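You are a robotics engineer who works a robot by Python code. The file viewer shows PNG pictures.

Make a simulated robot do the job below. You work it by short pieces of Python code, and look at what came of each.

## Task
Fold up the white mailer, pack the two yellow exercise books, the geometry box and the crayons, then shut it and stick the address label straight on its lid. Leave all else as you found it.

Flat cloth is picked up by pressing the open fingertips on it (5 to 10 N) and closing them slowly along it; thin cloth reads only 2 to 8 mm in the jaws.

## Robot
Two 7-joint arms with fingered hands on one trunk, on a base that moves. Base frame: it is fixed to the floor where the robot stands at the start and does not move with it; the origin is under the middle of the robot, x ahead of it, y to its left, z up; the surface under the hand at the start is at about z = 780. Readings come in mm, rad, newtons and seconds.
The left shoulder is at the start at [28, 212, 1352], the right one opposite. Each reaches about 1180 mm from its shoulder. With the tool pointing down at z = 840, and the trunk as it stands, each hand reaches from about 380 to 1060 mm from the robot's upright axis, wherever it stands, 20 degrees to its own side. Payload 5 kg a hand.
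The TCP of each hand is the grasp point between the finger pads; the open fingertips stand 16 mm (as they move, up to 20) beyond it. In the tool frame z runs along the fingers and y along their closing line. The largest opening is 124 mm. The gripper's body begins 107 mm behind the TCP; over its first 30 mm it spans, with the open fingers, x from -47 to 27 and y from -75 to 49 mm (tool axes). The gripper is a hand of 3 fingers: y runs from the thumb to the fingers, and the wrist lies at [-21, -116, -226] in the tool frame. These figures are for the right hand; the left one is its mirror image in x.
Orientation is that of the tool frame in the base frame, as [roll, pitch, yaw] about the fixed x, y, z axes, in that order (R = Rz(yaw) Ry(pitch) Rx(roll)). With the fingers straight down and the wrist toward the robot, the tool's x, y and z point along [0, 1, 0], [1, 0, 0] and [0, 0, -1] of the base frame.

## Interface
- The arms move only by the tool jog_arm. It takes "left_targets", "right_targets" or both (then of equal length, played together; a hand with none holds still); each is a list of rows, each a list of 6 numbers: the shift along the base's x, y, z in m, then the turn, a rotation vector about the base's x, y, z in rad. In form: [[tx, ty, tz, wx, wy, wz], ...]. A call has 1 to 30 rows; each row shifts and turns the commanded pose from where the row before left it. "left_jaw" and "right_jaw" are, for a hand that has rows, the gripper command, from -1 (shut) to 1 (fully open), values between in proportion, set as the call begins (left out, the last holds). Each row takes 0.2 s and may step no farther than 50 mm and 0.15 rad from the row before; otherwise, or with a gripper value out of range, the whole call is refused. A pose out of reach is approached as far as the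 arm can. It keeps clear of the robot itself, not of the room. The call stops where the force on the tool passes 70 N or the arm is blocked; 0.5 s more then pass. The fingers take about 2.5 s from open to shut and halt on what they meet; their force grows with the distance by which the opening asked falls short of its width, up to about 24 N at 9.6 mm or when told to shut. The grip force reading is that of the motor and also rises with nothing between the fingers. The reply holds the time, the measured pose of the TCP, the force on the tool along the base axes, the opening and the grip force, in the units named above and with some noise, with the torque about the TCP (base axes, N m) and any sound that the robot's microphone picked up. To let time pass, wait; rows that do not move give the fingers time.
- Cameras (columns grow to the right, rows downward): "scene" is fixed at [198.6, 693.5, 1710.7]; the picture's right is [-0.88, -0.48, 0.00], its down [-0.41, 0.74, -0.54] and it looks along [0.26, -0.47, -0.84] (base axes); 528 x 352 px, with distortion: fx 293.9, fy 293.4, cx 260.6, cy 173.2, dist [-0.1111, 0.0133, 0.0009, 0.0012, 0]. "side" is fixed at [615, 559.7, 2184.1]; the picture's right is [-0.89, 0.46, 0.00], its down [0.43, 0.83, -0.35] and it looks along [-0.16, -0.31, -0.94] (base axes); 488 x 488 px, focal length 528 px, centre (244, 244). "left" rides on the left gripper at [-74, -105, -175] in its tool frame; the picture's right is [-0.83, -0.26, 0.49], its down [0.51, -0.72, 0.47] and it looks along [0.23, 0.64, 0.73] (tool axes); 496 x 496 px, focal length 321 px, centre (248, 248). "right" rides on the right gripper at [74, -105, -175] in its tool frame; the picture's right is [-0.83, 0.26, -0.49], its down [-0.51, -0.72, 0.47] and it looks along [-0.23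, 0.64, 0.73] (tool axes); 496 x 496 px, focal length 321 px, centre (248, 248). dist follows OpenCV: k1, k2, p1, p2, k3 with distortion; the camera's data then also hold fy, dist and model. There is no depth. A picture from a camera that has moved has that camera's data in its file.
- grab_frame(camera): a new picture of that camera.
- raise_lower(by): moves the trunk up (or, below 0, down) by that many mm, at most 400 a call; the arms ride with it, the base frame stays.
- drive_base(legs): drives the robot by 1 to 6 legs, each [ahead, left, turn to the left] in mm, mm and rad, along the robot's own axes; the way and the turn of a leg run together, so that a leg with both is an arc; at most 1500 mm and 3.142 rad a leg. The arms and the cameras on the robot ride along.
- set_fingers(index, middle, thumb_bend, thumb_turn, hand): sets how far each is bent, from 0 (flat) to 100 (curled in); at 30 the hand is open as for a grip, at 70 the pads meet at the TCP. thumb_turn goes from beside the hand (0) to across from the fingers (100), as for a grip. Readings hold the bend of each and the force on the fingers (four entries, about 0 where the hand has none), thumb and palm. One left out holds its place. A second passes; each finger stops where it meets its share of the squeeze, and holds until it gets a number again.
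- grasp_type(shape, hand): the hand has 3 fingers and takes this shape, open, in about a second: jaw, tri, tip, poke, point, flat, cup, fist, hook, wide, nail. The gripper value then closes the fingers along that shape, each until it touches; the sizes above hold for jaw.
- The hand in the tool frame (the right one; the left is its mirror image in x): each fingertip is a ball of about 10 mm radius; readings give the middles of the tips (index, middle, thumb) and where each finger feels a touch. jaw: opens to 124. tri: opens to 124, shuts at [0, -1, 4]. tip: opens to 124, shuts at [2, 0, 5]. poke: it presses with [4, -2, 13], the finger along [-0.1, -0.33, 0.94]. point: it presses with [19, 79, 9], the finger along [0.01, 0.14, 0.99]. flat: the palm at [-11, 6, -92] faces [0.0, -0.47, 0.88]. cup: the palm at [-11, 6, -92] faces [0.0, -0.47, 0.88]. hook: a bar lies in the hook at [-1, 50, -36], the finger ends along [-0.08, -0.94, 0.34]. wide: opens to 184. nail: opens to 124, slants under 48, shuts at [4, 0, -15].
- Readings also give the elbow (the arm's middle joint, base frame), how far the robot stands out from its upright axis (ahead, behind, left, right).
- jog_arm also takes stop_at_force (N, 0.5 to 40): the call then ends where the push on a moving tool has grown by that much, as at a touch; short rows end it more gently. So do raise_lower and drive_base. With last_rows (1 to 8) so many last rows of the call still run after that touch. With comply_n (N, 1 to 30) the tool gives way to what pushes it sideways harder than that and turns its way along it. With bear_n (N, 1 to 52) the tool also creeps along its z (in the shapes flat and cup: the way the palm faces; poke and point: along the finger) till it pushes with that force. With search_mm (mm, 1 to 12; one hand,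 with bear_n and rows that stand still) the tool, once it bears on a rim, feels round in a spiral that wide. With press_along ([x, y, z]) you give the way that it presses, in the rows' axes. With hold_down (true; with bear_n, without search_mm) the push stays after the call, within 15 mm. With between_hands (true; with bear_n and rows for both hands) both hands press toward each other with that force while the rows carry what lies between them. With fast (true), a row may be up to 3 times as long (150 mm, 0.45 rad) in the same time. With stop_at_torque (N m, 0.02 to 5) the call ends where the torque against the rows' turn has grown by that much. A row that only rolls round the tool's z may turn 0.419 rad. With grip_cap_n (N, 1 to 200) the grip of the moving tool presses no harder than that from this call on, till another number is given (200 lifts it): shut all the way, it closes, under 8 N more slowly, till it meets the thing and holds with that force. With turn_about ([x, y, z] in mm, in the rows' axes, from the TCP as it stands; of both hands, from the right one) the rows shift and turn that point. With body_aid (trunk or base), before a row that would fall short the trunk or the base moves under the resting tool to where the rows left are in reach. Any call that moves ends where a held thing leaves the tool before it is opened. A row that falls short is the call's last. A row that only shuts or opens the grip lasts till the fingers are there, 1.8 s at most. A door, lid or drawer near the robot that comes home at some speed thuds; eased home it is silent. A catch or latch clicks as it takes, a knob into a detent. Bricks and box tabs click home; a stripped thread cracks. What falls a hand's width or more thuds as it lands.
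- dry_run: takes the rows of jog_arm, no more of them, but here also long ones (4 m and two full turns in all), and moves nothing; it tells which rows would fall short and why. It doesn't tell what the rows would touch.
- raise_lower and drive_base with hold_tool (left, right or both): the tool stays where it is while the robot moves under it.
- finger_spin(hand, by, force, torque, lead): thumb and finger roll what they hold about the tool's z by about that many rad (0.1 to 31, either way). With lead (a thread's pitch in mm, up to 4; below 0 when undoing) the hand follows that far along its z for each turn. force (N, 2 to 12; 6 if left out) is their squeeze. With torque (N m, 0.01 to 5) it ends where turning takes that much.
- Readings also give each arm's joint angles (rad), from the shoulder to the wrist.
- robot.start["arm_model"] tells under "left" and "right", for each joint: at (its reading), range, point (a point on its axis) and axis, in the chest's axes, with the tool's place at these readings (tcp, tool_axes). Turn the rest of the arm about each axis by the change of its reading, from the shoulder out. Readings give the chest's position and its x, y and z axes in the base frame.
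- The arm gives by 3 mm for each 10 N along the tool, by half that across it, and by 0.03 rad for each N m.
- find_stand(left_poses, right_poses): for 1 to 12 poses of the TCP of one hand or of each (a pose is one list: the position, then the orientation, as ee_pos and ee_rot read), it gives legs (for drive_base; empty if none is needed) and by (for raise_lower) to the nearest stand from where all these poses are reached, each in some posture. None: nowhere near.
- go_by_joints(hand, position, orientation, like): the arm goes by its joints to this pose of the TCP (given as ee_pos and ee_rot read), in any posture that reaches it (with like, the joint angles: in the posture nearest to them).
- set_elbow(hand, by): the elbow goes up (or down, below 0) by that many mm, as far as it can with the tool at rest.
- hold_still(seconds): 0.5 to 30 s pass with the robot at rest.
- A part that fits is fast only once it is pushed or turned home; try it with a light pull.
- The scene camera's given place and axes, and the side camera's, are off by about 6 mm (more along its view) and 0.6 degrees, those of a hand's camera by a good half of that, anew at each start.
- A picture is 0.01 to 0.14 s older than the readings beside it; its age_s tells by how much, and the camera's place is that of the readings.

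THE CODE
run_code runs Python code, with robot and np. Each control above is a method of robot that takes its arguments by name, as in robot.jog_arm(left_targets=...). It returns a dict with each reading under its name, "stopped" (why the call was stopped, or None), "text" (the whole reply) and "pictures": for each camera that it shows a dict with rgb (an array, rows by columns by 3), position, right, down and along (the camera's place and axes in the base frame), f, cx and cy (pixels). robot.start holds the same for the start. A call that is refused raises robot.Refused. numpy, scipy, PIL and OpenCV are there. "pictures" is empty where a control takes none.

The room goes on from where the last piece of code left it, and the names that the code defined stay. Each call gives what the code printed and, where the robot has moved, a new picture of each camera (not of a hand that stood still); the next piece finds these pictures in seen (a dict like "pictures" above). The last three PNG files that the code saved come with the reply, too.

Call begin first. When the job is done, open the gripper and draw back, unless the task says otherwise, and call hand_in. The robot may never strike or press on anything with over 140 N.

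Request:
begin()

```text
The code runs in /workdir/runs/start0.
time: 0.0
left_ee_pos: [690.1, 267.3, 1034.2]
left_ee_rot: [-3.141, 0.001, 1.571]
left_contact_force: [1.1, 0.3, -0.1]
left_ft_torque: [0.0, -0.02, 0.01]
left_grip_width: 123.6
left_grasp_force: 0.0
left_shape: jaw
left_bend: [30.0, 30.0, 30.0, 97.0]
left_finger forces: [0.0, 0.0, 0.1, 0.0, 0.0, 0.0]
left_fingertips: [[-9.1, 71.0, 4.3], [16.2, 70.5, 5.6], [-0.2, -72.1, 1.8]]
left_joint angles: [0.695, 0.417, -0.138, 1.998, 0.384, -1.728, 0.29]
left_elbow: [256.2, 402.6, 974.1]
right_ee_pos: [620.9, -309.6, 1006.9]
right_ee_rot: [-3.141, -0.001, 1.571]
right_contact_force: [0.1, 0.4, 0.3]
right_ft_torque: [0.01, 0.0, -0.05]
right_grip_width: 123.6
right_grasp_force: 0.0
right_shape: jaw
right_bend: [30.0, 30.0, 30.0, 97.0]
right_finger forces: [0.0, 0.1, 0.0, 0.0, 0.0, 0.1]
right_fingertips: [[8.5, 71.1, 4.3], [-16.1, 71.5, 4.8], [0.2, -71.8, 2.4]]
right_joint angles: [0.517, 0.269, 0.115, 2.14, 0.298, -1.784, 0.051]
right_elbow: [192.1, -344.6, 919.3]
trunk travel left (down, up): [-535.0, 29.0]
robot x, y, heading: [-0.5, 0.3, 0.001]
stands out: [786.0, 260.0, 484.0, 416.0]
chest position: [8.2, 0.1, 1356.5]
chest axes: [[0.9727, 0.0, -0.2319], [0.0, 1.0, 0.0], [0.2319, 0.0, 0.9727]]
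at 0 s; pictures: scene, right, left, side
```

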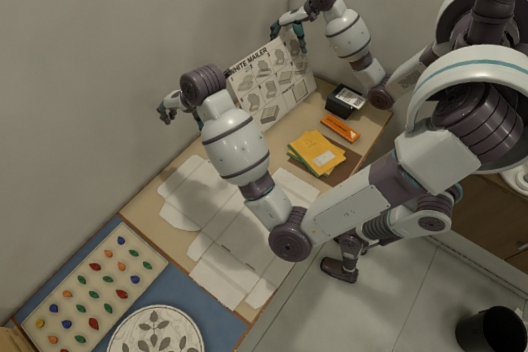

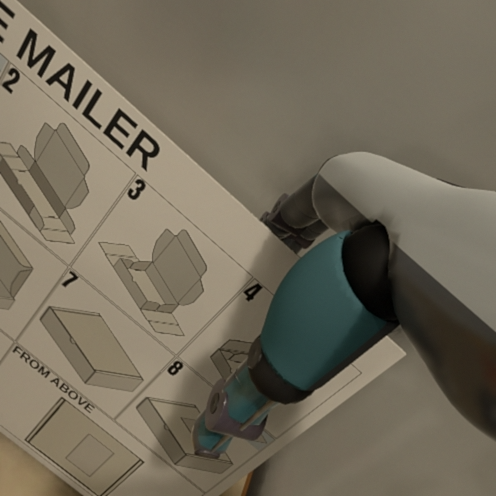

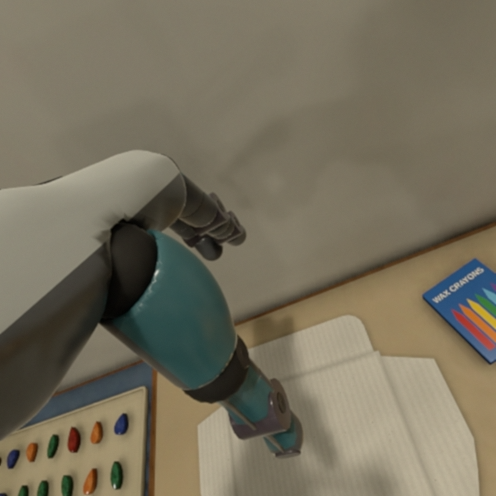

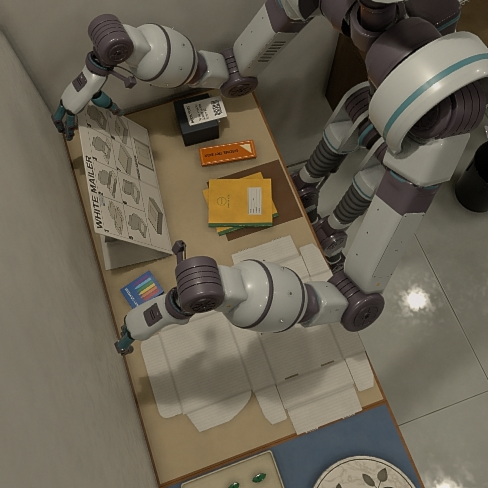

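```python
import numpy as np, cv2, json
from PIL import Image
print(robot.start.keys())
for k,v in robot.start.items():
    if k not in('pictures','text'): print(k, v)
P=robot.start['pictures']
for k in P:
    print(k,{kk:vv for kk,vv in P[k].items() if kk!='rgb'})
def save(img,name,scale=2,crop=None):
    a=img['rgb'] if isinstance(img,dict) else img
    a=np.asarray(a).astype(np.uint8)
    if crop: a=a[crop[1]:crop[3],crop[0]:crop[2]]
    a=cv2.resize(a,None,fx=scale,fy=scale,interpolation=cv2.INTER_CUBIC)
    Image.fromarray(a).save(name)
save(P['side'],'side.png',2.5)
save(P['scene'],'scene.png',2.5)
```

```text
dict_keys(['stopped', 'text', 'time', 'left_ee_pos', 'left_ee_rot', 'left_contact_force', 'left_ft_torque', 'left_grip_width', 'left_grasp_force', 'left_shape', 'left_bend', 'left_finger forces', 'left_fingertips', 'left_joint angles', 'left_elbow', 'right_ee_pos', 'right_ee_rot', 'right_contact_force', 'right_ft_torque', 'right_grip_width', 'right_grasp_force', 'right_shape', 'right_bend', 'right_finger forces', 'right_fingertips', 'right_joint angles', 'right_elbow', 'trunk travel left (down, up)', 'robot x, y, heading', 'stands out', 'chest position', 'chest axes', 'pictures', 'arm_model'])
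stopped None
time 0.0
left_ee_pos [690.1, 267.3, 1034.2]
left_ee_rot [-3.141, 0.001, 1.571]
left_contact_force [1.1, 0.3, -0.1]
left_ft_torque [0.0, -0.02, 0.01]
left_grip_width 123.6
left_grasp_force 0.0
left_shape jaw
left_bend [30.0, 30.0, 30.0, 97.0]
left_finger forces [0.0, 0.0, 0.1, 0.0, 0.0, 0.0]
left_fingertips [[-9.1, 71.0, 4.3], [16.2, 70.5, 5.6], [-0.2, -72.1, 1.8]]
left_joint angles [0.695, 0.417, -0.138, 1.998, 0.384, -1.728, 0.29]
left_elbow [256.2, 402.6, 974.1]
right_ee_pos [620.9, -309.6, 1006.9]
right_ee_rot [-3.141, -0.001, 1.571]
right_contact_force [0.1, 0.4, 0.3]
right_ft_torque [0.01, 0.0, -0.05]
right_grip_width 123.6
right_grasp_force 0.0
right_shape jaw
right_bend [30.0, 30.0, 30.0, 97.0]
right_finger forces [0.0, 0.1, 0.0, 0.0, 0.0, 0.1]
right_fingertips [[8.5, 71.1, 4.3], [-16.1, 71.5, 4.8], [0.2, -71.8, 2.4]]
right_joint angles [0.517, 0.269, 0.115, 2.14, 0.298, -1.784, 0.051]
right_elbow [192.1, -344.6, 919.3]
trunk travel left (down, up) [-535.0, 29.0]
robot x, y, heading [-0.5, 0.3, 0.001]
stands out [786.0, 260.0, 484.0, 416.0]
chest position [8.2, 0.1, 1356.5]
chest axes [[0.9727, 0.0, -0.2319], [0.0, 1.0, 0.0], [0.2319, 0.0, 0.9727]]
arm_model {'left': {'at': [0.69429, 0.41766, -0.13753, 1.99805, 0.38362, -1.72805, 0.28972], 'range': [[-1.15192, 2.96706], [-0.40143, 2.56563], [-2.56563, 2.56563], [0.03491, 2.51327], [-2.86234, 2.86234], [-2.00713, 2.00713], [-3.00197, 3.00197]], 'point': [[20.0, 128.0, 0.0], [20.0, 211.8, 0.0], [103.9, 270.0, -100.8], [328.4, 401.3, -314.8], [427.6, 372.9, -211.8], [572.5, 288.1, 37.1], [614.9, 288.1, 2.1]], 'axis': [[0.0, -1.0, 0.0], [0.7685, 0.0, 0.6399], [-0.5849, -0.4056, 0.7024], [0.1518, -0.9054, -0.3965], [-0.4828, 0.2821, -0.8291], [-0.1821, -0.9583, -0.2201], [-0.7705, 0.0, 0.6375]], 'slides':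 [False, False, False, False, False, False, False], 'tcp': [737.4, 266.8, -155.4], 'tool_axes': [[-0.0001, 1.0, -0.0001], [0.9728, 0.0001, 0.2317], [0.2317, 0.0, -0.9728]]}, 'right': {'at': [0.51609, 0.26808, 0.11467, 2.13925, 0.29775, -1.78408, 0.05079], 'range': [[-1.15192, 2.96706], [-0.40143, 2.56563], [-2.56563, 2.56563], [0.03491, 2.51327], [-2.86234, 2.86234], [-2.00713, 2.00713], [-3.00197, 3.00197]], 'point': [[20.0, -127.9, 0.0], [20.0, -211.7, 0.0], [88.3, -249.7, -120.4], [278.1, -342.4, -382.7], [373.8, -345.5, -272.7], [511.8, -330.6, -6.4], [554.1, -330.6, -41.5]], 'axis': [[0.0, -1.0, 0.0], [-0.8697, 0.0, -0.4935], [0.4759, -0.2649, -0.8387], [-0.2294, -0.9579, 0.1724], [0.4593, 0.0496, 0.8869], [0.0325, -0.9987, 0.0391], [0.7703, 0.0001, -0.6376]], 'slides': [False, False, False, False, False, False, False], 'tcp': [676.6, -309.2, -199.0], 'tool_axes': [[-0.0001, 1.0, 0.0001], [0.9728, 0.0001, 0.2315], [0.2315, 0.0001, -0.9728]]}}
scene {'position': array([ 198.6,  693.5, 1710.7]), 'right': array([-0.8757, -0.4829,  0.    ]), 'down': array([-0.4071,  0.7381, -0.5381]), 'along': array([ 0.2598, -0.4712, -0.8429]), 'f': 293.9, 'cx': 260.6, 'cy': 173.2, 'fy': 293.4, 'dist': array([-0.1111,  0.0133,  0.0009,  0.0012,  0.    ]), 'model': 'radial', 'age_s': 0.051}
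right {'position': array([ 516.1, -235. , 1180.8]), 'right': array([ 0.2607, -0.8297,  0.4936]), 'down': array([-0.7215, -0.5071, -0.4714]), 'along': array([ 0.6414, -0.2332, -0.7309]), 'f': 320.8, 'cx': 248.0, 'cy': 248.0, 'age_s': 0.031}
left {'position': array([ 585.1,  192.9, 1210.2]), 'right': array([-0.2621, -0.8298, -0.4926]), 'down': array([-0.7217,  0.5074, -0.4708]), 'along': array([ 0.6407,  0.2321, -0.7319]), 'f': 320.8, 'cx': 248.0, 'cy': 248.0, 'age_s': 0.047}
side {'position': array([ 615. ,  559.7, 2184.1]), 'right': array([-0.8901,  0.4558,  0.    ]), 'down': array([ 0.4271,  0.8342, -0.3489]), 'along': array([-0.159 , -0.3105, -0.9372]), 'f': 527.9, 'cx': 244.0, 'cy': 244.0, 'age_s': 0.05}
at 0 s; pictures: side.png, scene.png
```

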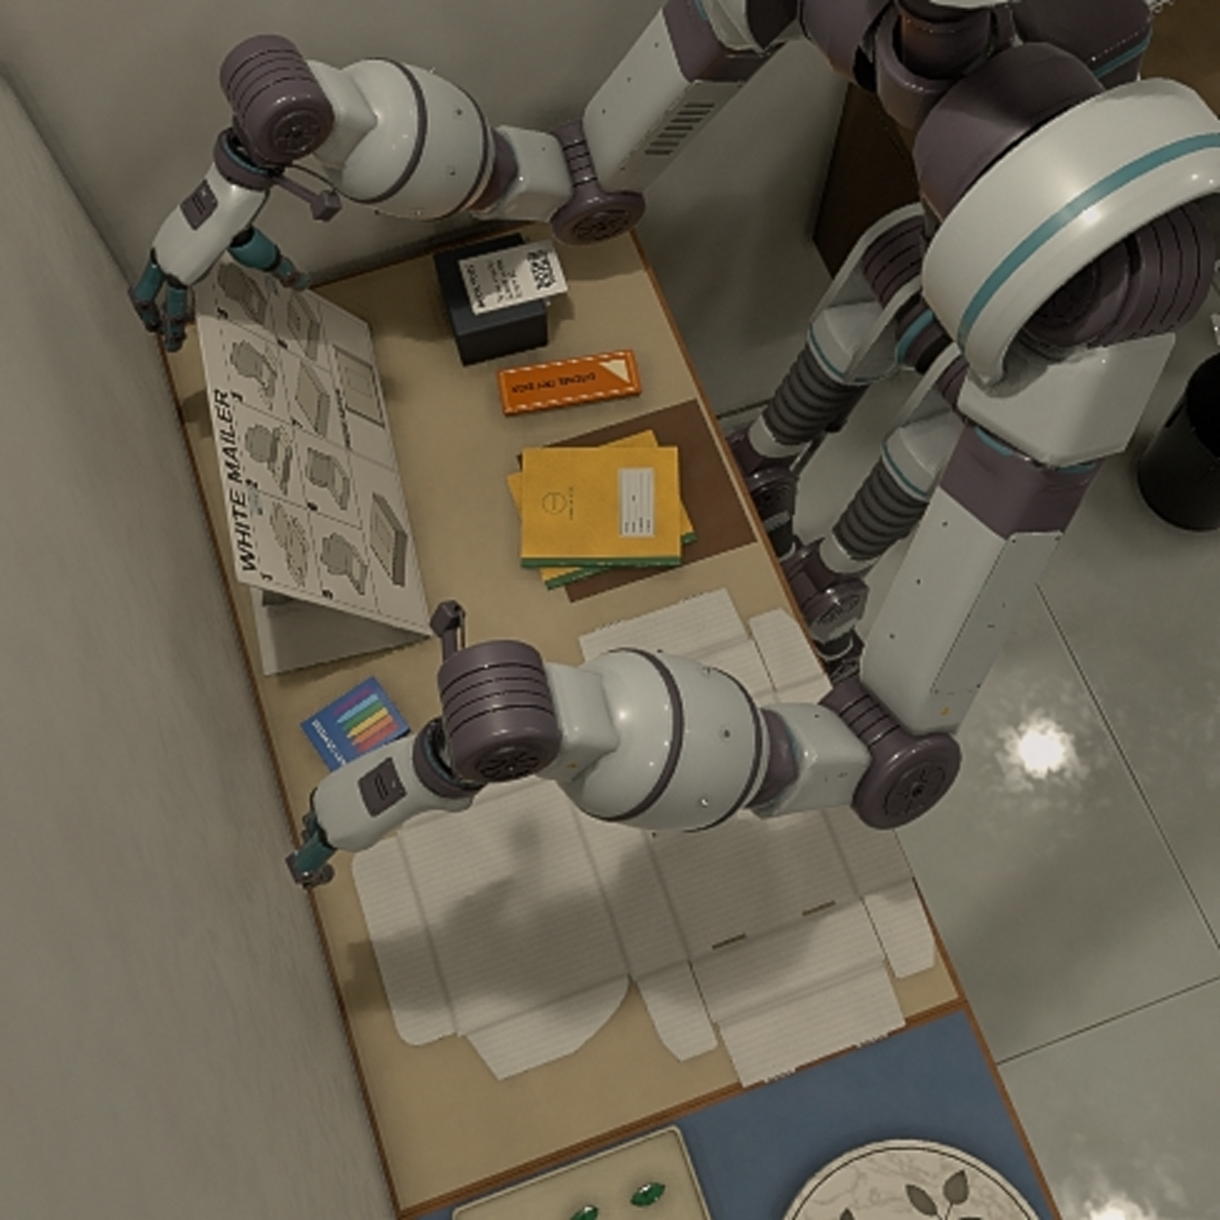

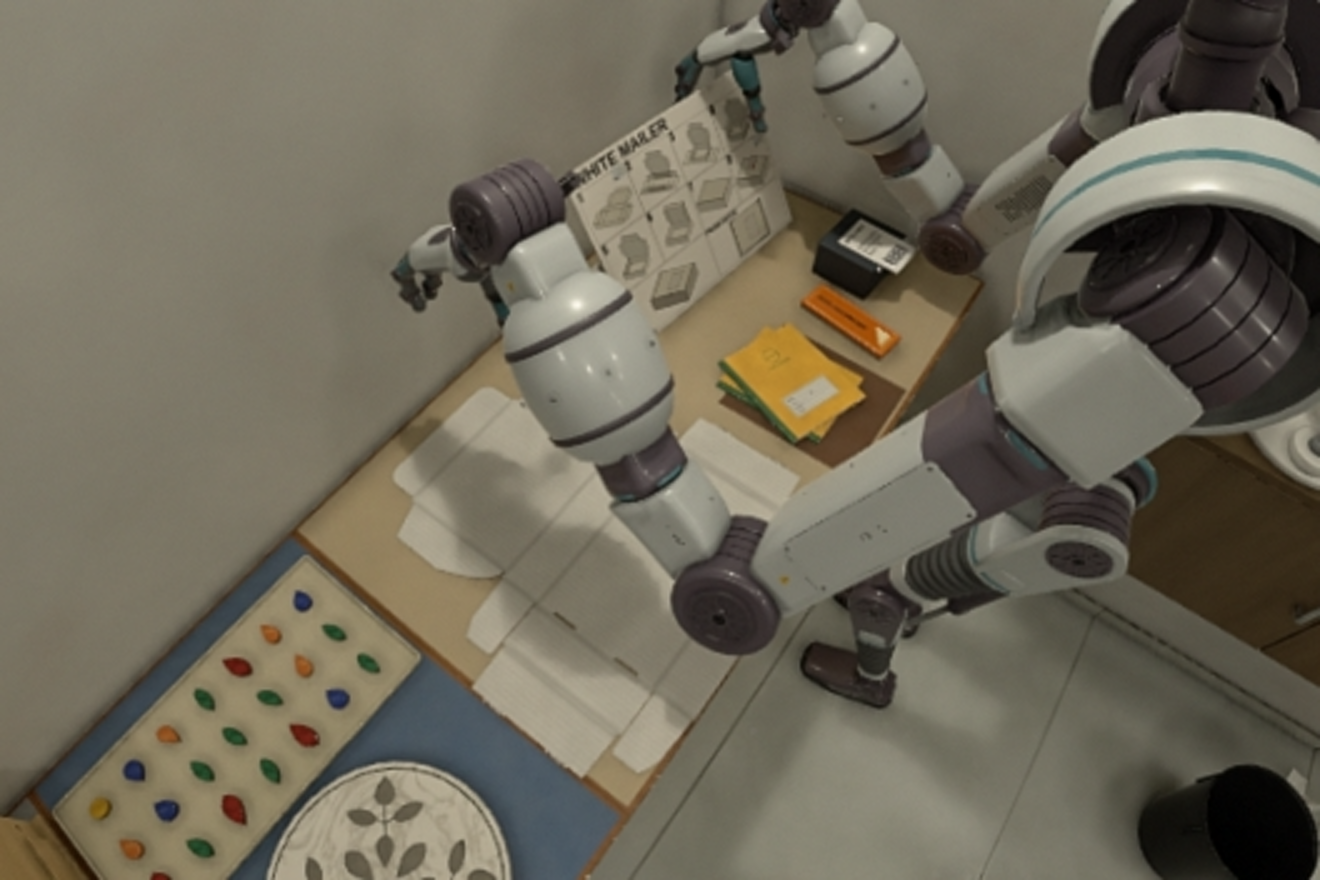

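```python
from scipy.spatial.transform import Rotation as Rot
def proj(c,pts):
    pts=np.asarray(pts,float); d=pts-np.asarray(c['position'])
    x=d@np.asarray(c['right']); y=d@np.asarray(c['down']); z=d@np.asarray(c['along'])
    xn=x/z; yn=y/z
    if 'dist' in c and c['dist'] is not None:
        k1,k2,p1,p2,k3=c['dist']; r2=xn**2+yn**2; rad=1+k1*r2+k2*r2**2+k3*r2**3
        xn,yn=xn*rad+2*p1*xn*yn+p2*(r2+2*xn**2), yn*rad+p1*(r2+2*yn**2)+2*p2*xn*yn
    u=c['f']*xn+c['cx']; v=c.get('fy',c['f'])*yn+c['cy']
    u=np.where(z>1,u,-1e4); v=np.where(z>1,v,-1e4)
    return np.stack([u,v],-1)
def ray(c,u,v):
    xn=(u-c['cx'])/c['f']; yn=(v-c['cy'])/c.get('fy',c['f'])
    if 'dist' in c and c['dist'] is not None:
        p=cv2.undistortPoints(np.array([[[xn,yn]]],float),np.eye(3),np.array(c['dist']))[0,0]; xn,yn=p
    d=xn*np.asarray(c['right'])+yn*np.asarray(c['down'])+np.asarray(c['along'])
    return np.asarray(c['position']),d/np.linalg.norm(d)
def hit(c,u,v,z=780):
    o,d=ray(c,u,v); return o+d*(z-o[2])/d[2]
def tri(obs):
    A=np.zeros((3,3));b=np.zeros(3)
    for c,u,v in obs:
        o,d=ray(c,u,v); M=np.eye(3)-np.outer(d,d); A+=M;b+=M@o
    p=np.linalg.solve(A,b)
    return p,[float(np.linalg.norm(np.cross(p-ray(c,u,v)[0],ray(c,u,v)[1]))) for c,u,v in obs]
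def ortho(c,name,xr=(200,900),yr=(-600,700),z=780,s=1.0,grid=50,gain=1.0):
    # picture: up = +x, left = +y
    W=int((yr[1]-yr[0])*s);H=int((xr[1]-xr[0])*s)
    Y,X=np.meshgrid(yr[1]-np.arange(W)/s,xr[1]-np.arange(H)/s)
    uv=proj(c,np.stack([X,Y,np.full_like(X,z)],-1)).astype(np.float32)
    im=cv2.remap(np.asarray(c['rgb']).astype(np.uint8),uv[...,0],uv[...,1],cv2.INTER_CUBIC)
    im=np.clip(im*gain,0,255).astype(np.uint8)
    if grid:
        ov=im.copy()
        for x in range(int(np.ceil(xr[0]/grid))*grid,int(xr[1])+1,grid):
            r=int(round((xr[1]-x)*s)); cv2.line(ov,(0,r),(W,r),(0,255,255),1)
        for y in range(int(np.ceil(yr[0]/grid))*grid,int(yr[1])+1,grid):
            q=int(round((yr[1]-y)*s)); cv2.line(ov,(q,0),(q,H),(0,255,255),1)
        im=cv2.addWeighted(ov,0.2,im,0.8,0)
        for x in range(int(np.ceil(xr[0]/grid))*grid,int(xr[1])+1,grid):
            r=int(round((xr[1]-x)*s)); cv2.putText(im,str(x),(2,r-2),0,0.4,(255,0,0),1)
        for y in range(int(np.ceil(yr[0]/grid))*grid,int(yr[1])+1,grid):
            q=int(round((yr[1]-y)*s)); cv2.putText(im,str(y),(q+2,12),0,0.4,(255,0,0),1)
    if name: Image.fromarray(im).save(name)
    return im
ortho(P['side'],'o1.png',(100,900),(-650,750),gain=1.3)
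ortho(P['scene'],'o2.png',(100,900),(-650,750),gain=1.3)
```

```text
at 0 s; pictures: o1.png, o2.png
```

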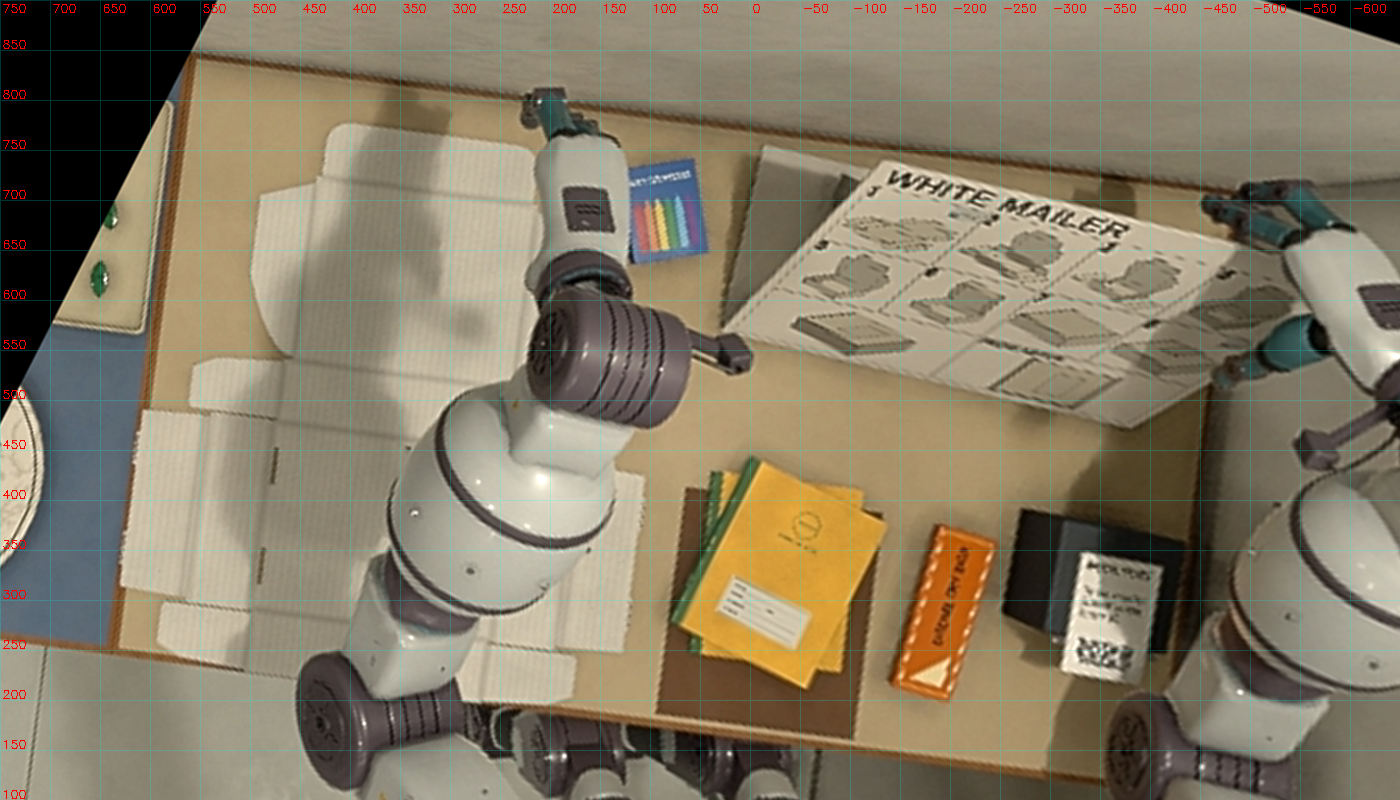

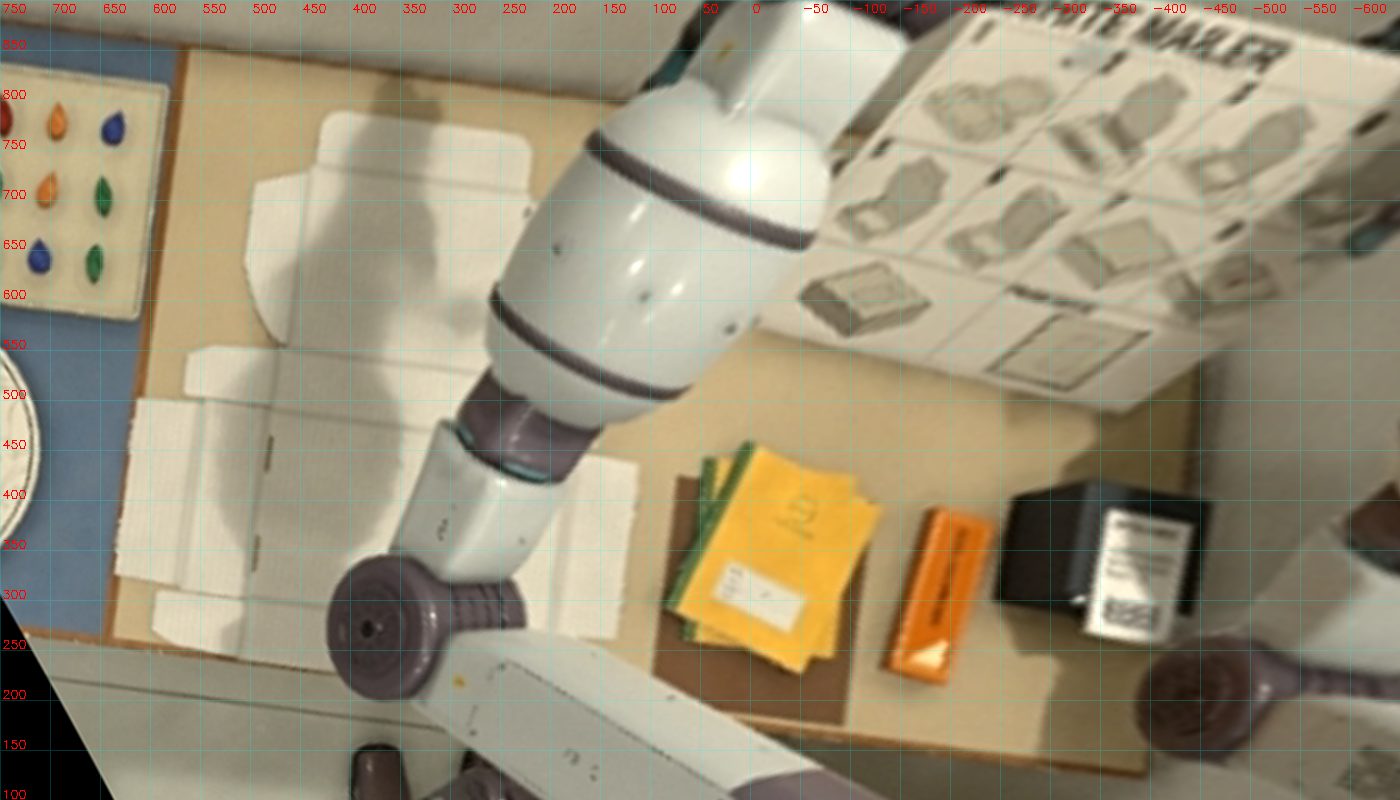

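```python
last=dict(robot.start)
def upd(r):
    global last
    for k,v in r.items():
        if k!='pictures': last[k]=v
    return r
def Rof(h): return Rot.from_euler('xyz',last[h+'_ee_rot']).as_matrix()
def pos(h): return np.array(last[h+'_ee_pos'],float)
R0=np.array([[0,1,0],[1,0,0],[0,0,-1.]]).T
def Rz(d): return Rot.from_euler('z',d,degrees=True).as_matrix()
def Ry(d): return Rot.from_euler('y',d,degrees=True).as_matrix()
def Rx(d): return Rot.from_euler('x',d,degrees=True).as_matrix()
def rows_between(p0,Ra,p1,Rb,step=40,rstep=0.13,n=None):
    dp=np.asarray(p1,float)-p0; rv=Rot.from_matrix(Rb@Ra.T).as_rotvec()
    m=max(1,int(np.ceil(np.linalg.norm(dp)/step)),int(np.ceil(np.linalg.norm(rv)/rstep)))
    if n: m=max(m,n)
    return [list(dp/m/1000)+list(rv/m) for _ in range(m)]
def st(h=None,r=None):
    for hh in ([h] if h else ['left','right']):
        print(hh,'p',last[hh+'_ee_pos'],'rot',last[hh+'_ee_rot'],'F',last[hh+'_contact_force'],'w',last[hh+'_grip_width'],'gf',last[hh+'_grasp_force'],'ff',last[hh+'_finger forces'],'elb',last[hh+'_elbow'],'stop',last.get('stopped'))
def move(h,p=None,R=None,d=None,step=40,rstep=0.13,n=None,jaw=None,quiet=False,**kw):
    p0=pos(h);Ra=Rof(h)
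    if d is not None: p=p0+np.asarray(d,float)
    if p is None: p=p0
    if R is None: R=Ra
    rows=rows_between(p0,Ra,p,R,step,rstep,n)
    for i in range(0,len(rows),30):
        a={h+'_targets':rows[i:i+30]}
        if jaw is not None: a[h+'_jaw']=jaw
        r=upd(robot.jog_arm(**a,**kw))
        if r['stopped']: break
    if not quiet: st(h)
    return r
def grab(c):
    r=robot.grab_frame(camera=c); upd(r); return r['pictures'][c]
r=move('right',d=[0,0,70])
print(r['text'])
r=move('right',[400,-230,1090])
save(r['pictures']['right'],'a.png',2)
```

```text
right p [621.4, -308.8, 1076.0] rot [-3.141, -0.001, 1.571] F [-1.5, -0.7, -0.4] w 123.6 gf 0.1 ff [0.0, 0.1, 0.1, 0.0, 0.1, 0.0] elb [242.1, -352.2, 945.8] stop None
time: 0.9
left_ee_pos: [690.4, 266.0, 1032.8]
left_ee_rot: [-3.139, 0.001, 1.571]
left_contact_force: [-0.2, -0.1, -0.8]
left_ft_torque: [-0.01, 0.01, -0.01]
left_grip_width: 123.6
left_grasp_force: 0.1
left_shape: jaw
left_bend: [30.0, 30.0, 30.0, 97.0]
left_finger forces: [0.0, 0.1, 0.0, 0.0, 0.0, 0.0]
left_fingertips: [[-9.1, 71.0, 4.3], [16.2, 70.5, 5.6], [-0.2, -72.1, 1.8]]
left_joint angles: [0.693, 0.417, -0.138, 1.997, 0.384, -1.728, 0.29]
left_elbow: [256.2, 402.6, 974.1]
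right_ee_pos: [621.4, -308.8, 1076.0]
right_ee_rot: [-3.141, -0.001, 1.571]
right_contact_force: [-1.5, -0.7, -0.4]
right_ft_torque: [0.03, -0.01, 0.02]
right_grip_width: 123.6
right_grasp_force: 0.1
right_shape: jaw
right_bend: [30.0, 30.0, 30.0, 97.0]
right_finger forces: [0.0, 0.1, 0.1, 0.0, 0.1, 0.0]
right_fingertips: [[8.5, 71.1, 4.3], [-16.1, 71.5, 4.8], [0.2, -71.8, 2.4]]
right_joint angles: [0.642, 0.29, 0.112, 2.171, 0.33, -1.937, 0.079]
right_elbow: [242.1, -352.2, 945.8]
right joints allow a turn about the tool's z of: [0.349, -3.84]
trunk travel left (down, up): [-535.0, 29.0]
robot x, y, heading: [-0.5, 0.3, 0.001]
stands out: [786.0, 260.0, 485.0, 425.0]
chest position: [8.4, 0.3, 1356.4]
chest axes: [[0.9727, -0.0001, -0.2322], [0.0001, 1.0, -0.0001], [0.2322, 0.0, 0.9727]]
right p [549.5, -278.1, 1081.5] rot [3.13, -0.008, 1.574] F [0.2, 0.5, 0.4] w 123.7 gf 0.0 ff [0.0, 0.0, 0.1, 0.0, 0.1, 0.0] elb [205.2, -357.8, 927.5] stop stopped in row 4 (right hand): the arm was blocked (forearm on something outside); the commanded pose is now the measured one
Traceback (most recent call last):
  File "code3", line 40, in <module>
    save(r['pictures']['right'],'a.png',2)
         ~~~~~~~~~~~~~^^^^^^^^^
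KeyError: 'right'
at 3 s; pictures: scene, right, side
```

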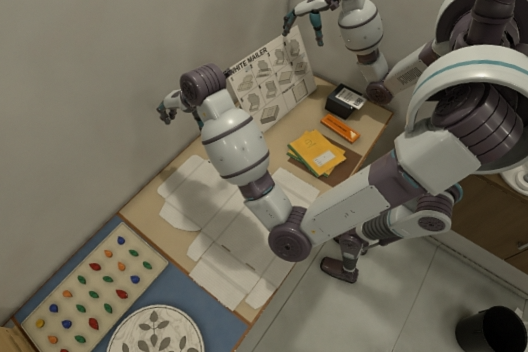

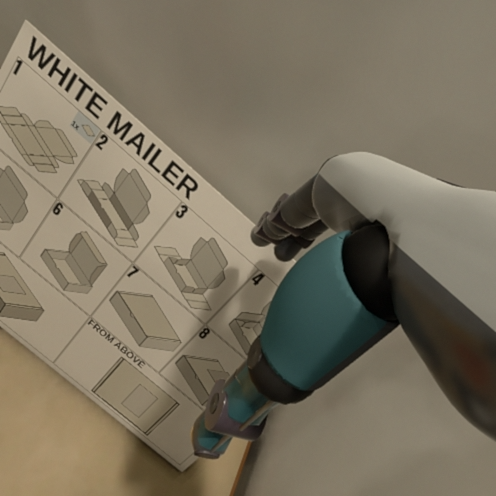

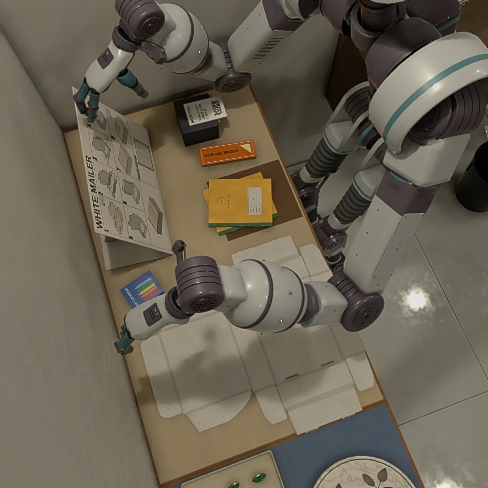

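```python
print(r['text'])
S=seen
a=np.hstack([cv2.resize(np.asarray(x['side']['rgb'])[40:200,150:310],None,fx=4,fy=4,interpolation=cv2.INTER_CUBIC) for x in (P,S)])
Image.fromarray(a).save('a.png')
im1=ortho(S['scene'],None,(-1200,600),(-1200,1200),z=0,s=0.3,grid=200,gain=1.5)
im2=ortho(S['side'],None,(-1200,600),(-1200,1200),z=0,s=0.3,grid=200,gain=1.5)
Image.fromarray(np.hstack([im1,im2])).save('b.png')
save(S['right'],'c.png',3,(0,0,330,496))
```

```text
time: 2.9
left_ee_pos: [690.9, 267.5, 1034.7]
left_ee_rot: [-3.141, 0.001, 1.571]
left_contact_force: [0.9, -0.2, 0.6]
left_ft_torque: [-0.01, 0.05, 0.04]
left_grip_width: 123.6
left_grasp_force: 0.1
left_shape: jaw
left_bend: [30.0, 30.0, 30.0, 97.0]
left_finger forces: [0.0, 0.1, 0.0, 0.0, 0.0, 0.0]
left_fingertips: [[-9.1, 71.0, 4.3], [16.2, 70.5, 5.6], [-0.2, -72.1, 1.8]]
left_joint angles: [0.696, 0.417, -0.14, 1.998, 0.382, -1.73, 0.291]
left_elbow: [257.3, 402.3, 973.7]
right_ee_pos: [549.5, -278.1, 1081.5]
right_ee_rot: [3.13, -0.008, 1.574]
right_contact_force: [0.2, 0.5, 0.4]
right_ft_torque: [-0.02, -0.02, -0.01]
right_grip_width: 123.7
right_grasp_force: 0.0
right_shape: jaw
right_bend: [30.0, 30.0, 30.0, 97.0]
right_finger forces: [0.0, 0.0, 0.1, 0.0, 0.1, 0.0]
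right_fingertips: [[8.5, 71.1, 4.3], [-15.9, 72.4, 5.1], [0.2, -71.8, 2.4]]
right_joint angles: [0.548, 0.307, 0.093, 2.367, 0.361, -2.009, 0.175]
right_elbow: [205.2, -357.8, 927.5]
right hand out of reach, approached as far as the arm can: row 4 (row 4: joint 4, 6 at its end (1 is at the shoulder); short by 18.0 mm and 0.0 rad)
right joints allow a turn about the tool's z of: [0.349, -4.014]
the right forearm leant on something, up to 56 N
trunk travel left (down, up): [-535.0, 29.0]
robot x, y, heading: [-0.5, 0.2, 0.001]
stands out: [786.0, 260.0, 485.0, 434.0]
chest position: [8.1, 1.3, 1356.9]
chest axes: [[0.9727, -0.0002, -0.2321], [0.0001, 1.0, -0.0007], [0.2321, 0.0007, 0.9727]]
stops so far: 1
stopped in row 4 (right hand): the arm was blocked (forearm on something outside); the commanded pose is now the measured one
at 3 s; pictures: a.png, b.png, c.png
```

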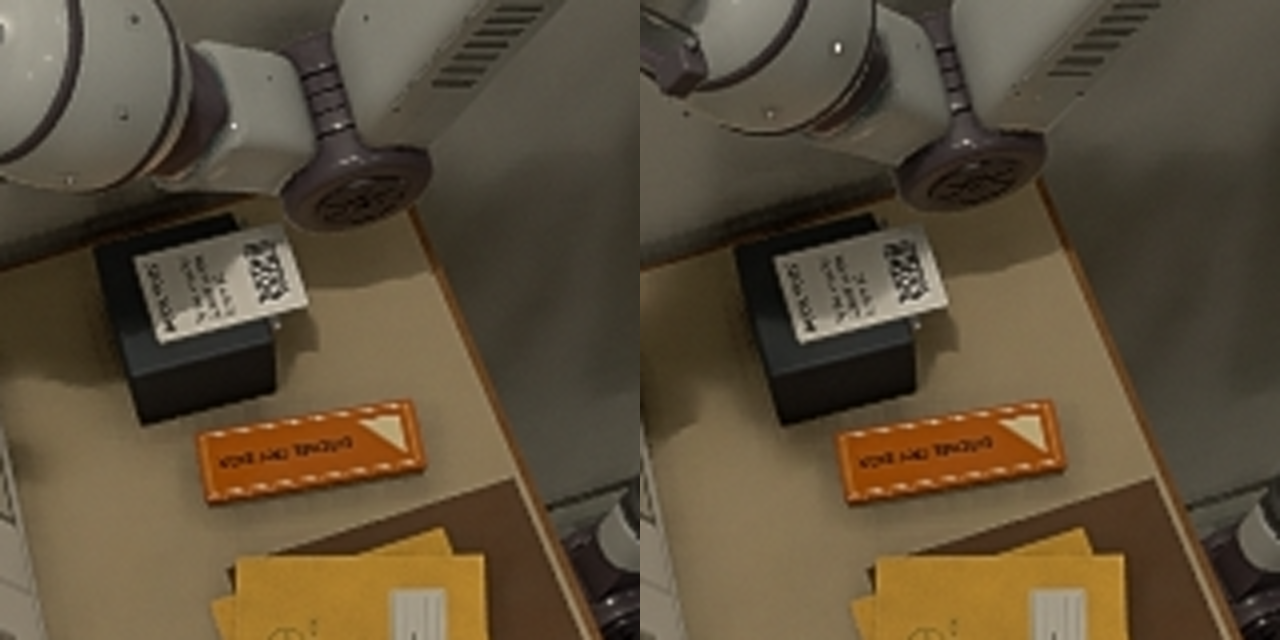

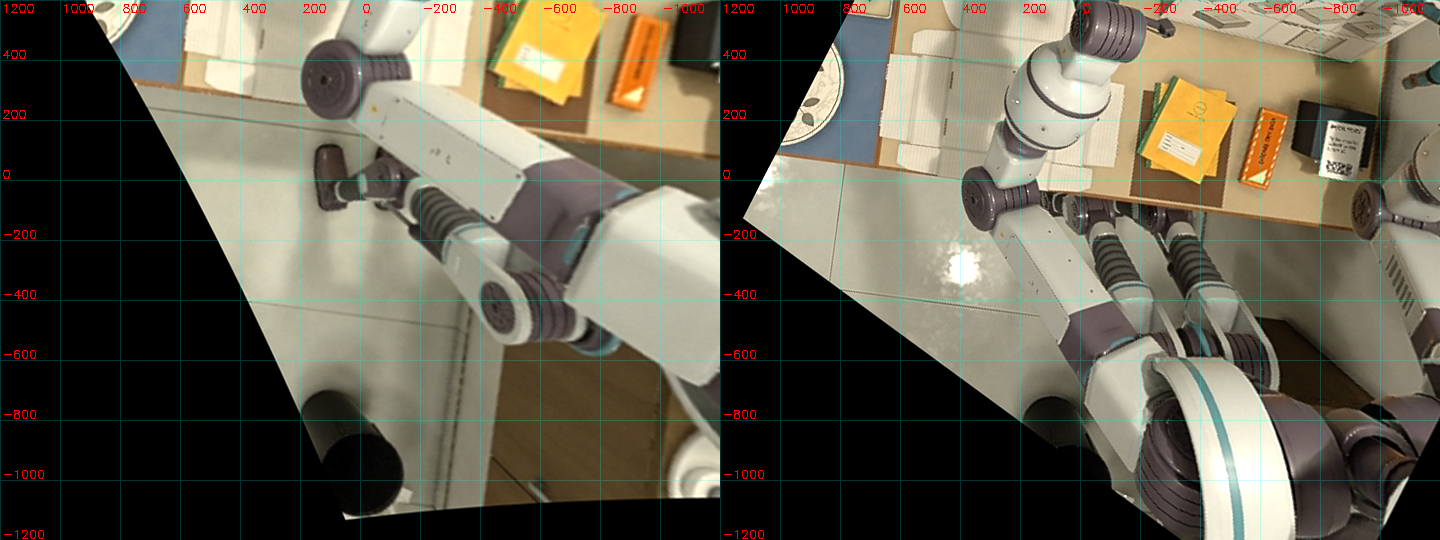

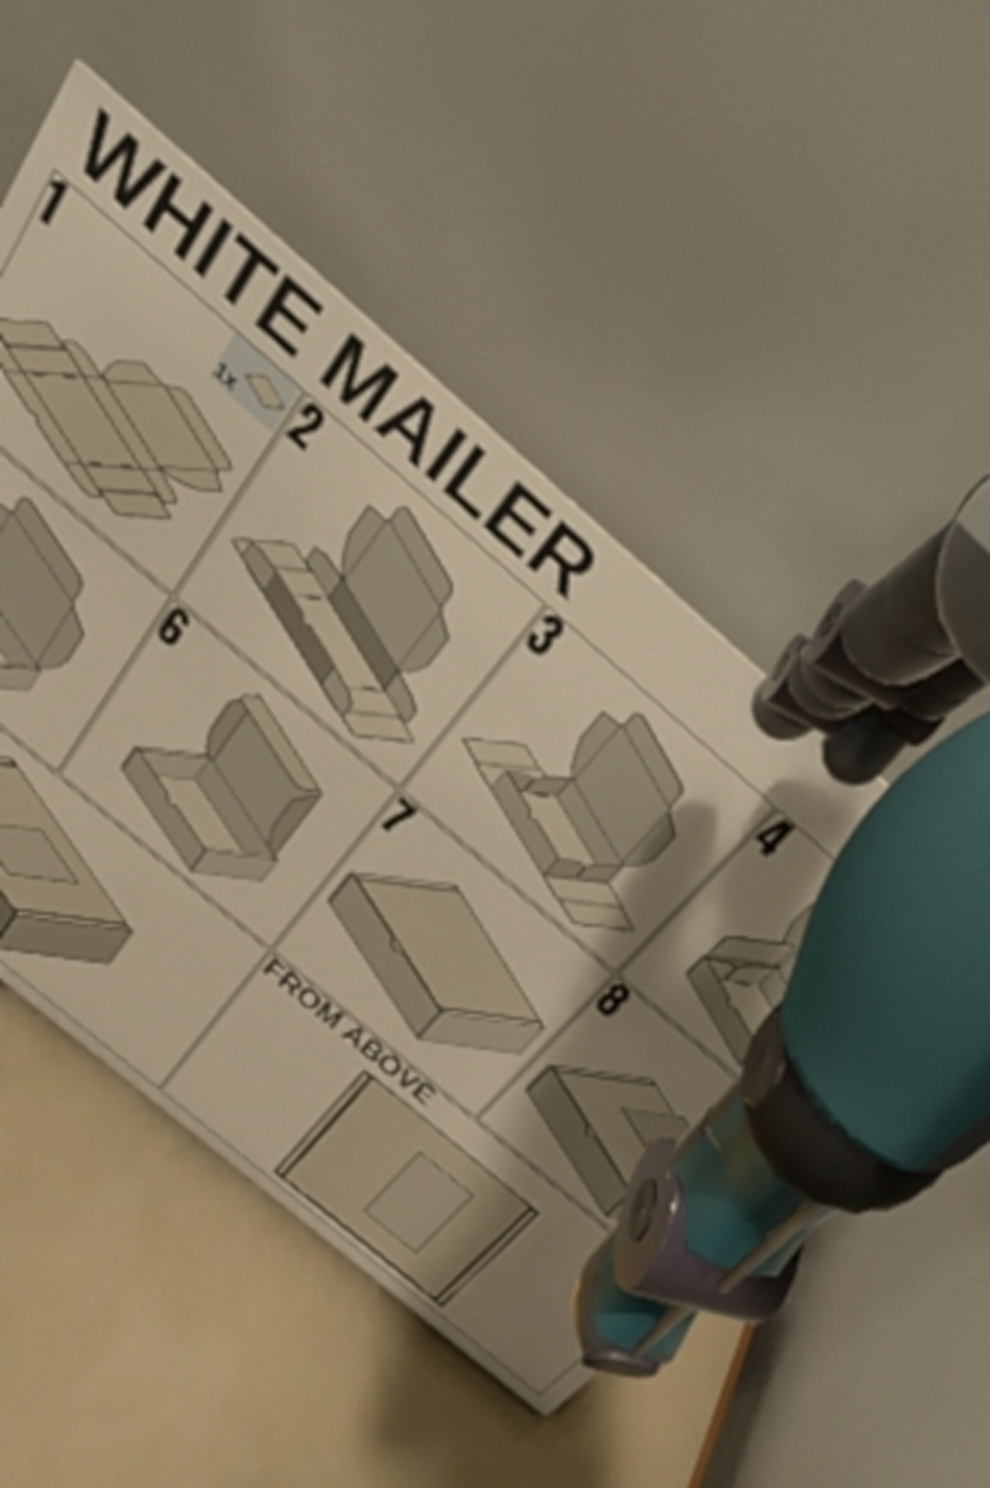

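```python
r=upd(robot.drive_base(legs=[[0,150,0]],stop_at_force=15))
print(r['stopped'],r['robot x, y, heading'],r['stands out']); st()
if not r['stopped']:
    r=upd(robot.drive_base(legs=[[-200,30,0],[0,0,-0.125]],stop_at_force=15))
    print(r['text'])
```

```text
None [2.4, 150.4, 0.004] [786.0, 260.0, 484.0, 435.0]
left p [688.9, 415.7, 1035.3] rot [-3.141, 0.001, 1.571] F [0.2, -0.7, -0.4] w 123.6 gf 0.0 ff [0.1, 0.0, 0.0, 0.1, 0.0, 0.1] elb [253.3, 552.2, 973.0] stop None
right p [550.7, -130.7, 1081.4] rot [3.13, -0.006, 1.574] F [-0.6, 0.1, -0.1] w 123.7 gf 0.0 ff [0.0, 0.1, 0.0, 0.0, 0.0, 0.0] elb [204.2, -213.6, 929.8] stop None
time: 12.2
left_ee_pos: [516.0, 358.7, 1035.1]
left_ee_rot: [-3.141, -0.001, 1.451]
left_contact_force: [0.0, 0.3, 0.4]
left_ft_torque: [0.0, 0.02, 0.0]
left_grip_width: 123.6
left_grasp_force: 0.0
left_shape: jaw
left_bend: [30.0, 30.0, 30.0, 97.0]
left_finger forces: [0.0, 0.0, 0.0, 0.0, 0.0, 0.0]
left_fingertips: [[-9.1, 71.0, 4.3], [16.2, 70.5, 5.6], [-0.2, -72.1, 1.8]]
left_joint angles: [0.696, 0.417, -0.14, 1.998, 0.382, -1.73, 0.291]
left_elbow: [100.0, 545.0, 972.1]
right_ee_pos: [310.5, -166.4, 1082.3]
right_ee_rot: [3.129, -0.006, 1.453]
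right_contact_force: [0.3, 0.0, 0.6]
right_ft_torque: [-0.03, -0.03, 0.02]
right_grip_width: 123.7
right_grasp_force: 0.0
right_shape: jaw
right_bend: [30.0, 30.0, 30.0, 97.0]
right_finger forces: [0.0, 0.1, 0.1, 0.0, 0.1, 0.0]
right_fingertips: [[8.5, 71.1, 4.3], [-15.9, 72.4, 5.1], [0.2, -71.8, 2.4]]
right_joint angles: [0.548, 0.307, 0.093, 2.367, 0.361, -2.007, 0.175]
right_elbow: [-44.3, -205.3, 929.8]
trunk travel left (down, up): [-535.0, 29.0]
robot x, y, heading: [-202.6, 175.5, -0.116]
stands out: [786.0, 260.0, 484.0, 435.0]
chest position: [-193.4, 175.6, 1357.8]
chest axes: [[0.9657, -0.1166, -0.232], [0.1199, 0.9928, 0.0002], [0.2303, -0.0281, 0.9727]]
stops so far: 1
at 12 s; pictures: scene, right, left, side
```

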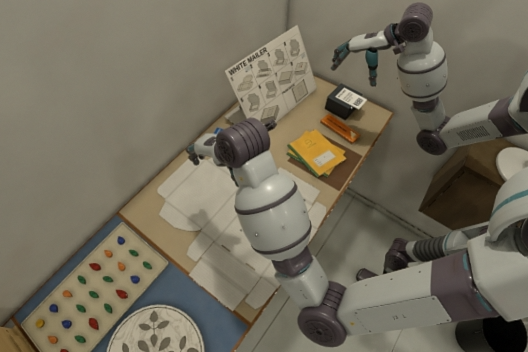

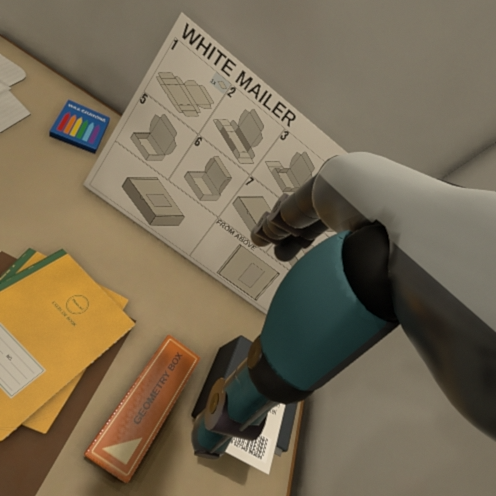

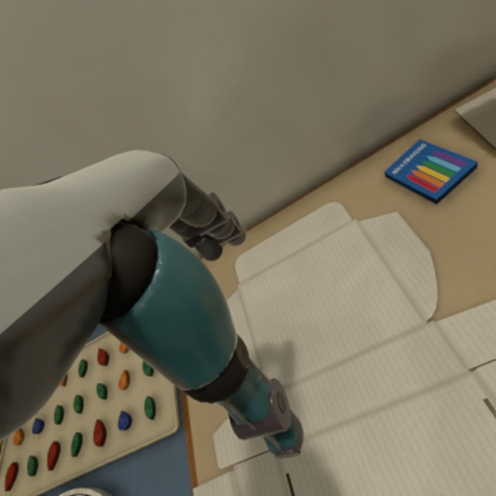

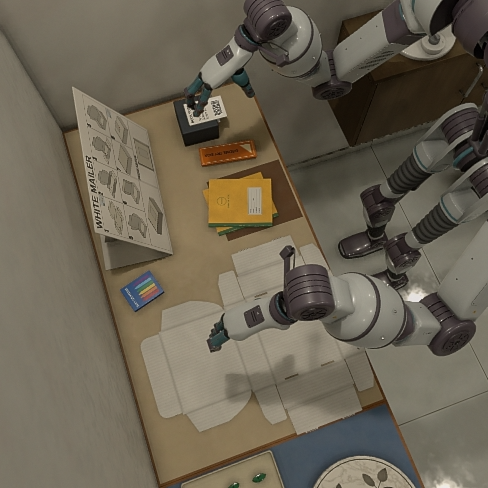

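```python
S1=S; S2=dict(seen)
TL=tri([(S2['right'],182,12),(S1['right'],26,20),(P['side'],237/2.5,582/2.5)]);print(TL)
BL=tri([(S2['right'],85,185),(P['side'],432/2.5,635/2.5)]);print(BL)
BR=tri([(S1['right'],545/3,1415/3),(P['side'],368/2.5,322/2.5)]);print(BR)
TR=tri([(P['right'],406,351),(S2['side'],73,88),(S2['scene'],298,26)]);print(TR)
def planeview(c,o,ex,ey,W,H,s=2,gain=1.4):
    U,V=np.meshgrid(np.arange(int(W*s))/s,np.arange(int(H*s))/s)
    pts=o+U[...,None]*ex+V[...,None]*ey
    uv=proj(c,pts).astype(np.float32)
    im=cv2.remap(np.asarray(c['rgb']).astype(np.uint8),uv[...,0],uv[...,1],cv2.INTER_CUBIC)
    return np.clip(im*gain,0,255).astype(np.uint8)
sx=TR[0]-TL[0]; sW=np.linalg.norm(sx); sx/=sW
sy=BL[0]-TL[0]; sH=np.linalg.norm(sy); sy/=sH
print(sW,sH,sx,sy)
Image.fromarray(planeview(S1['right'],TL[0],sx,sy,sW,sH,3)).save('a.png')
Image.fromarray(planeview(S2['right'],TL[0],sx,sy,sW,sH,3)).save('b.png')
def dry(h,p,R=None):
    if R is None: R=Rof(h)
    rows=rows_between(pos(h),Rof(h),p,R,step=60,rstep=0.2)
    r=robot.dry_run(**{h+'_targets':rows[:30]}); return r['text']
print(dry('right',[480,-120,1020]))
```

```text
(array([ 719.75625981,   -2.17767306, 1047.11036836]), [0.6596415571442908, 3.6008900208068564, 3.702180109198476])
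(array([571.26716234,  32.71968811, 794.48331184]), [2.960054414814275, 2.9600544148142243])
(array([ 476.52395831, -358.73405064,  815.09018852]), [3.7203776982108203, 3.720377698210909])
(array([ 621.47784377, -396.35986909, 1047.95346617]), [5.133864542504088, 3.6556509237603168, 6.649232260358479])
406.2498757419058 295.10551937703656 [-0.24191618 -0.97029493  0.00207532] [-0.50317289  0.11825384 -0.8560567 ]
every row is in reach
right fingertips at the last pose, as now bent (base frame): [[552.0, -118.0, 1015.0], [550.0, -143.0, 1014.0], [409.0, -110.0, 1016.0]]
at 12 s; pictures: scene, side, a.png, b.png
```

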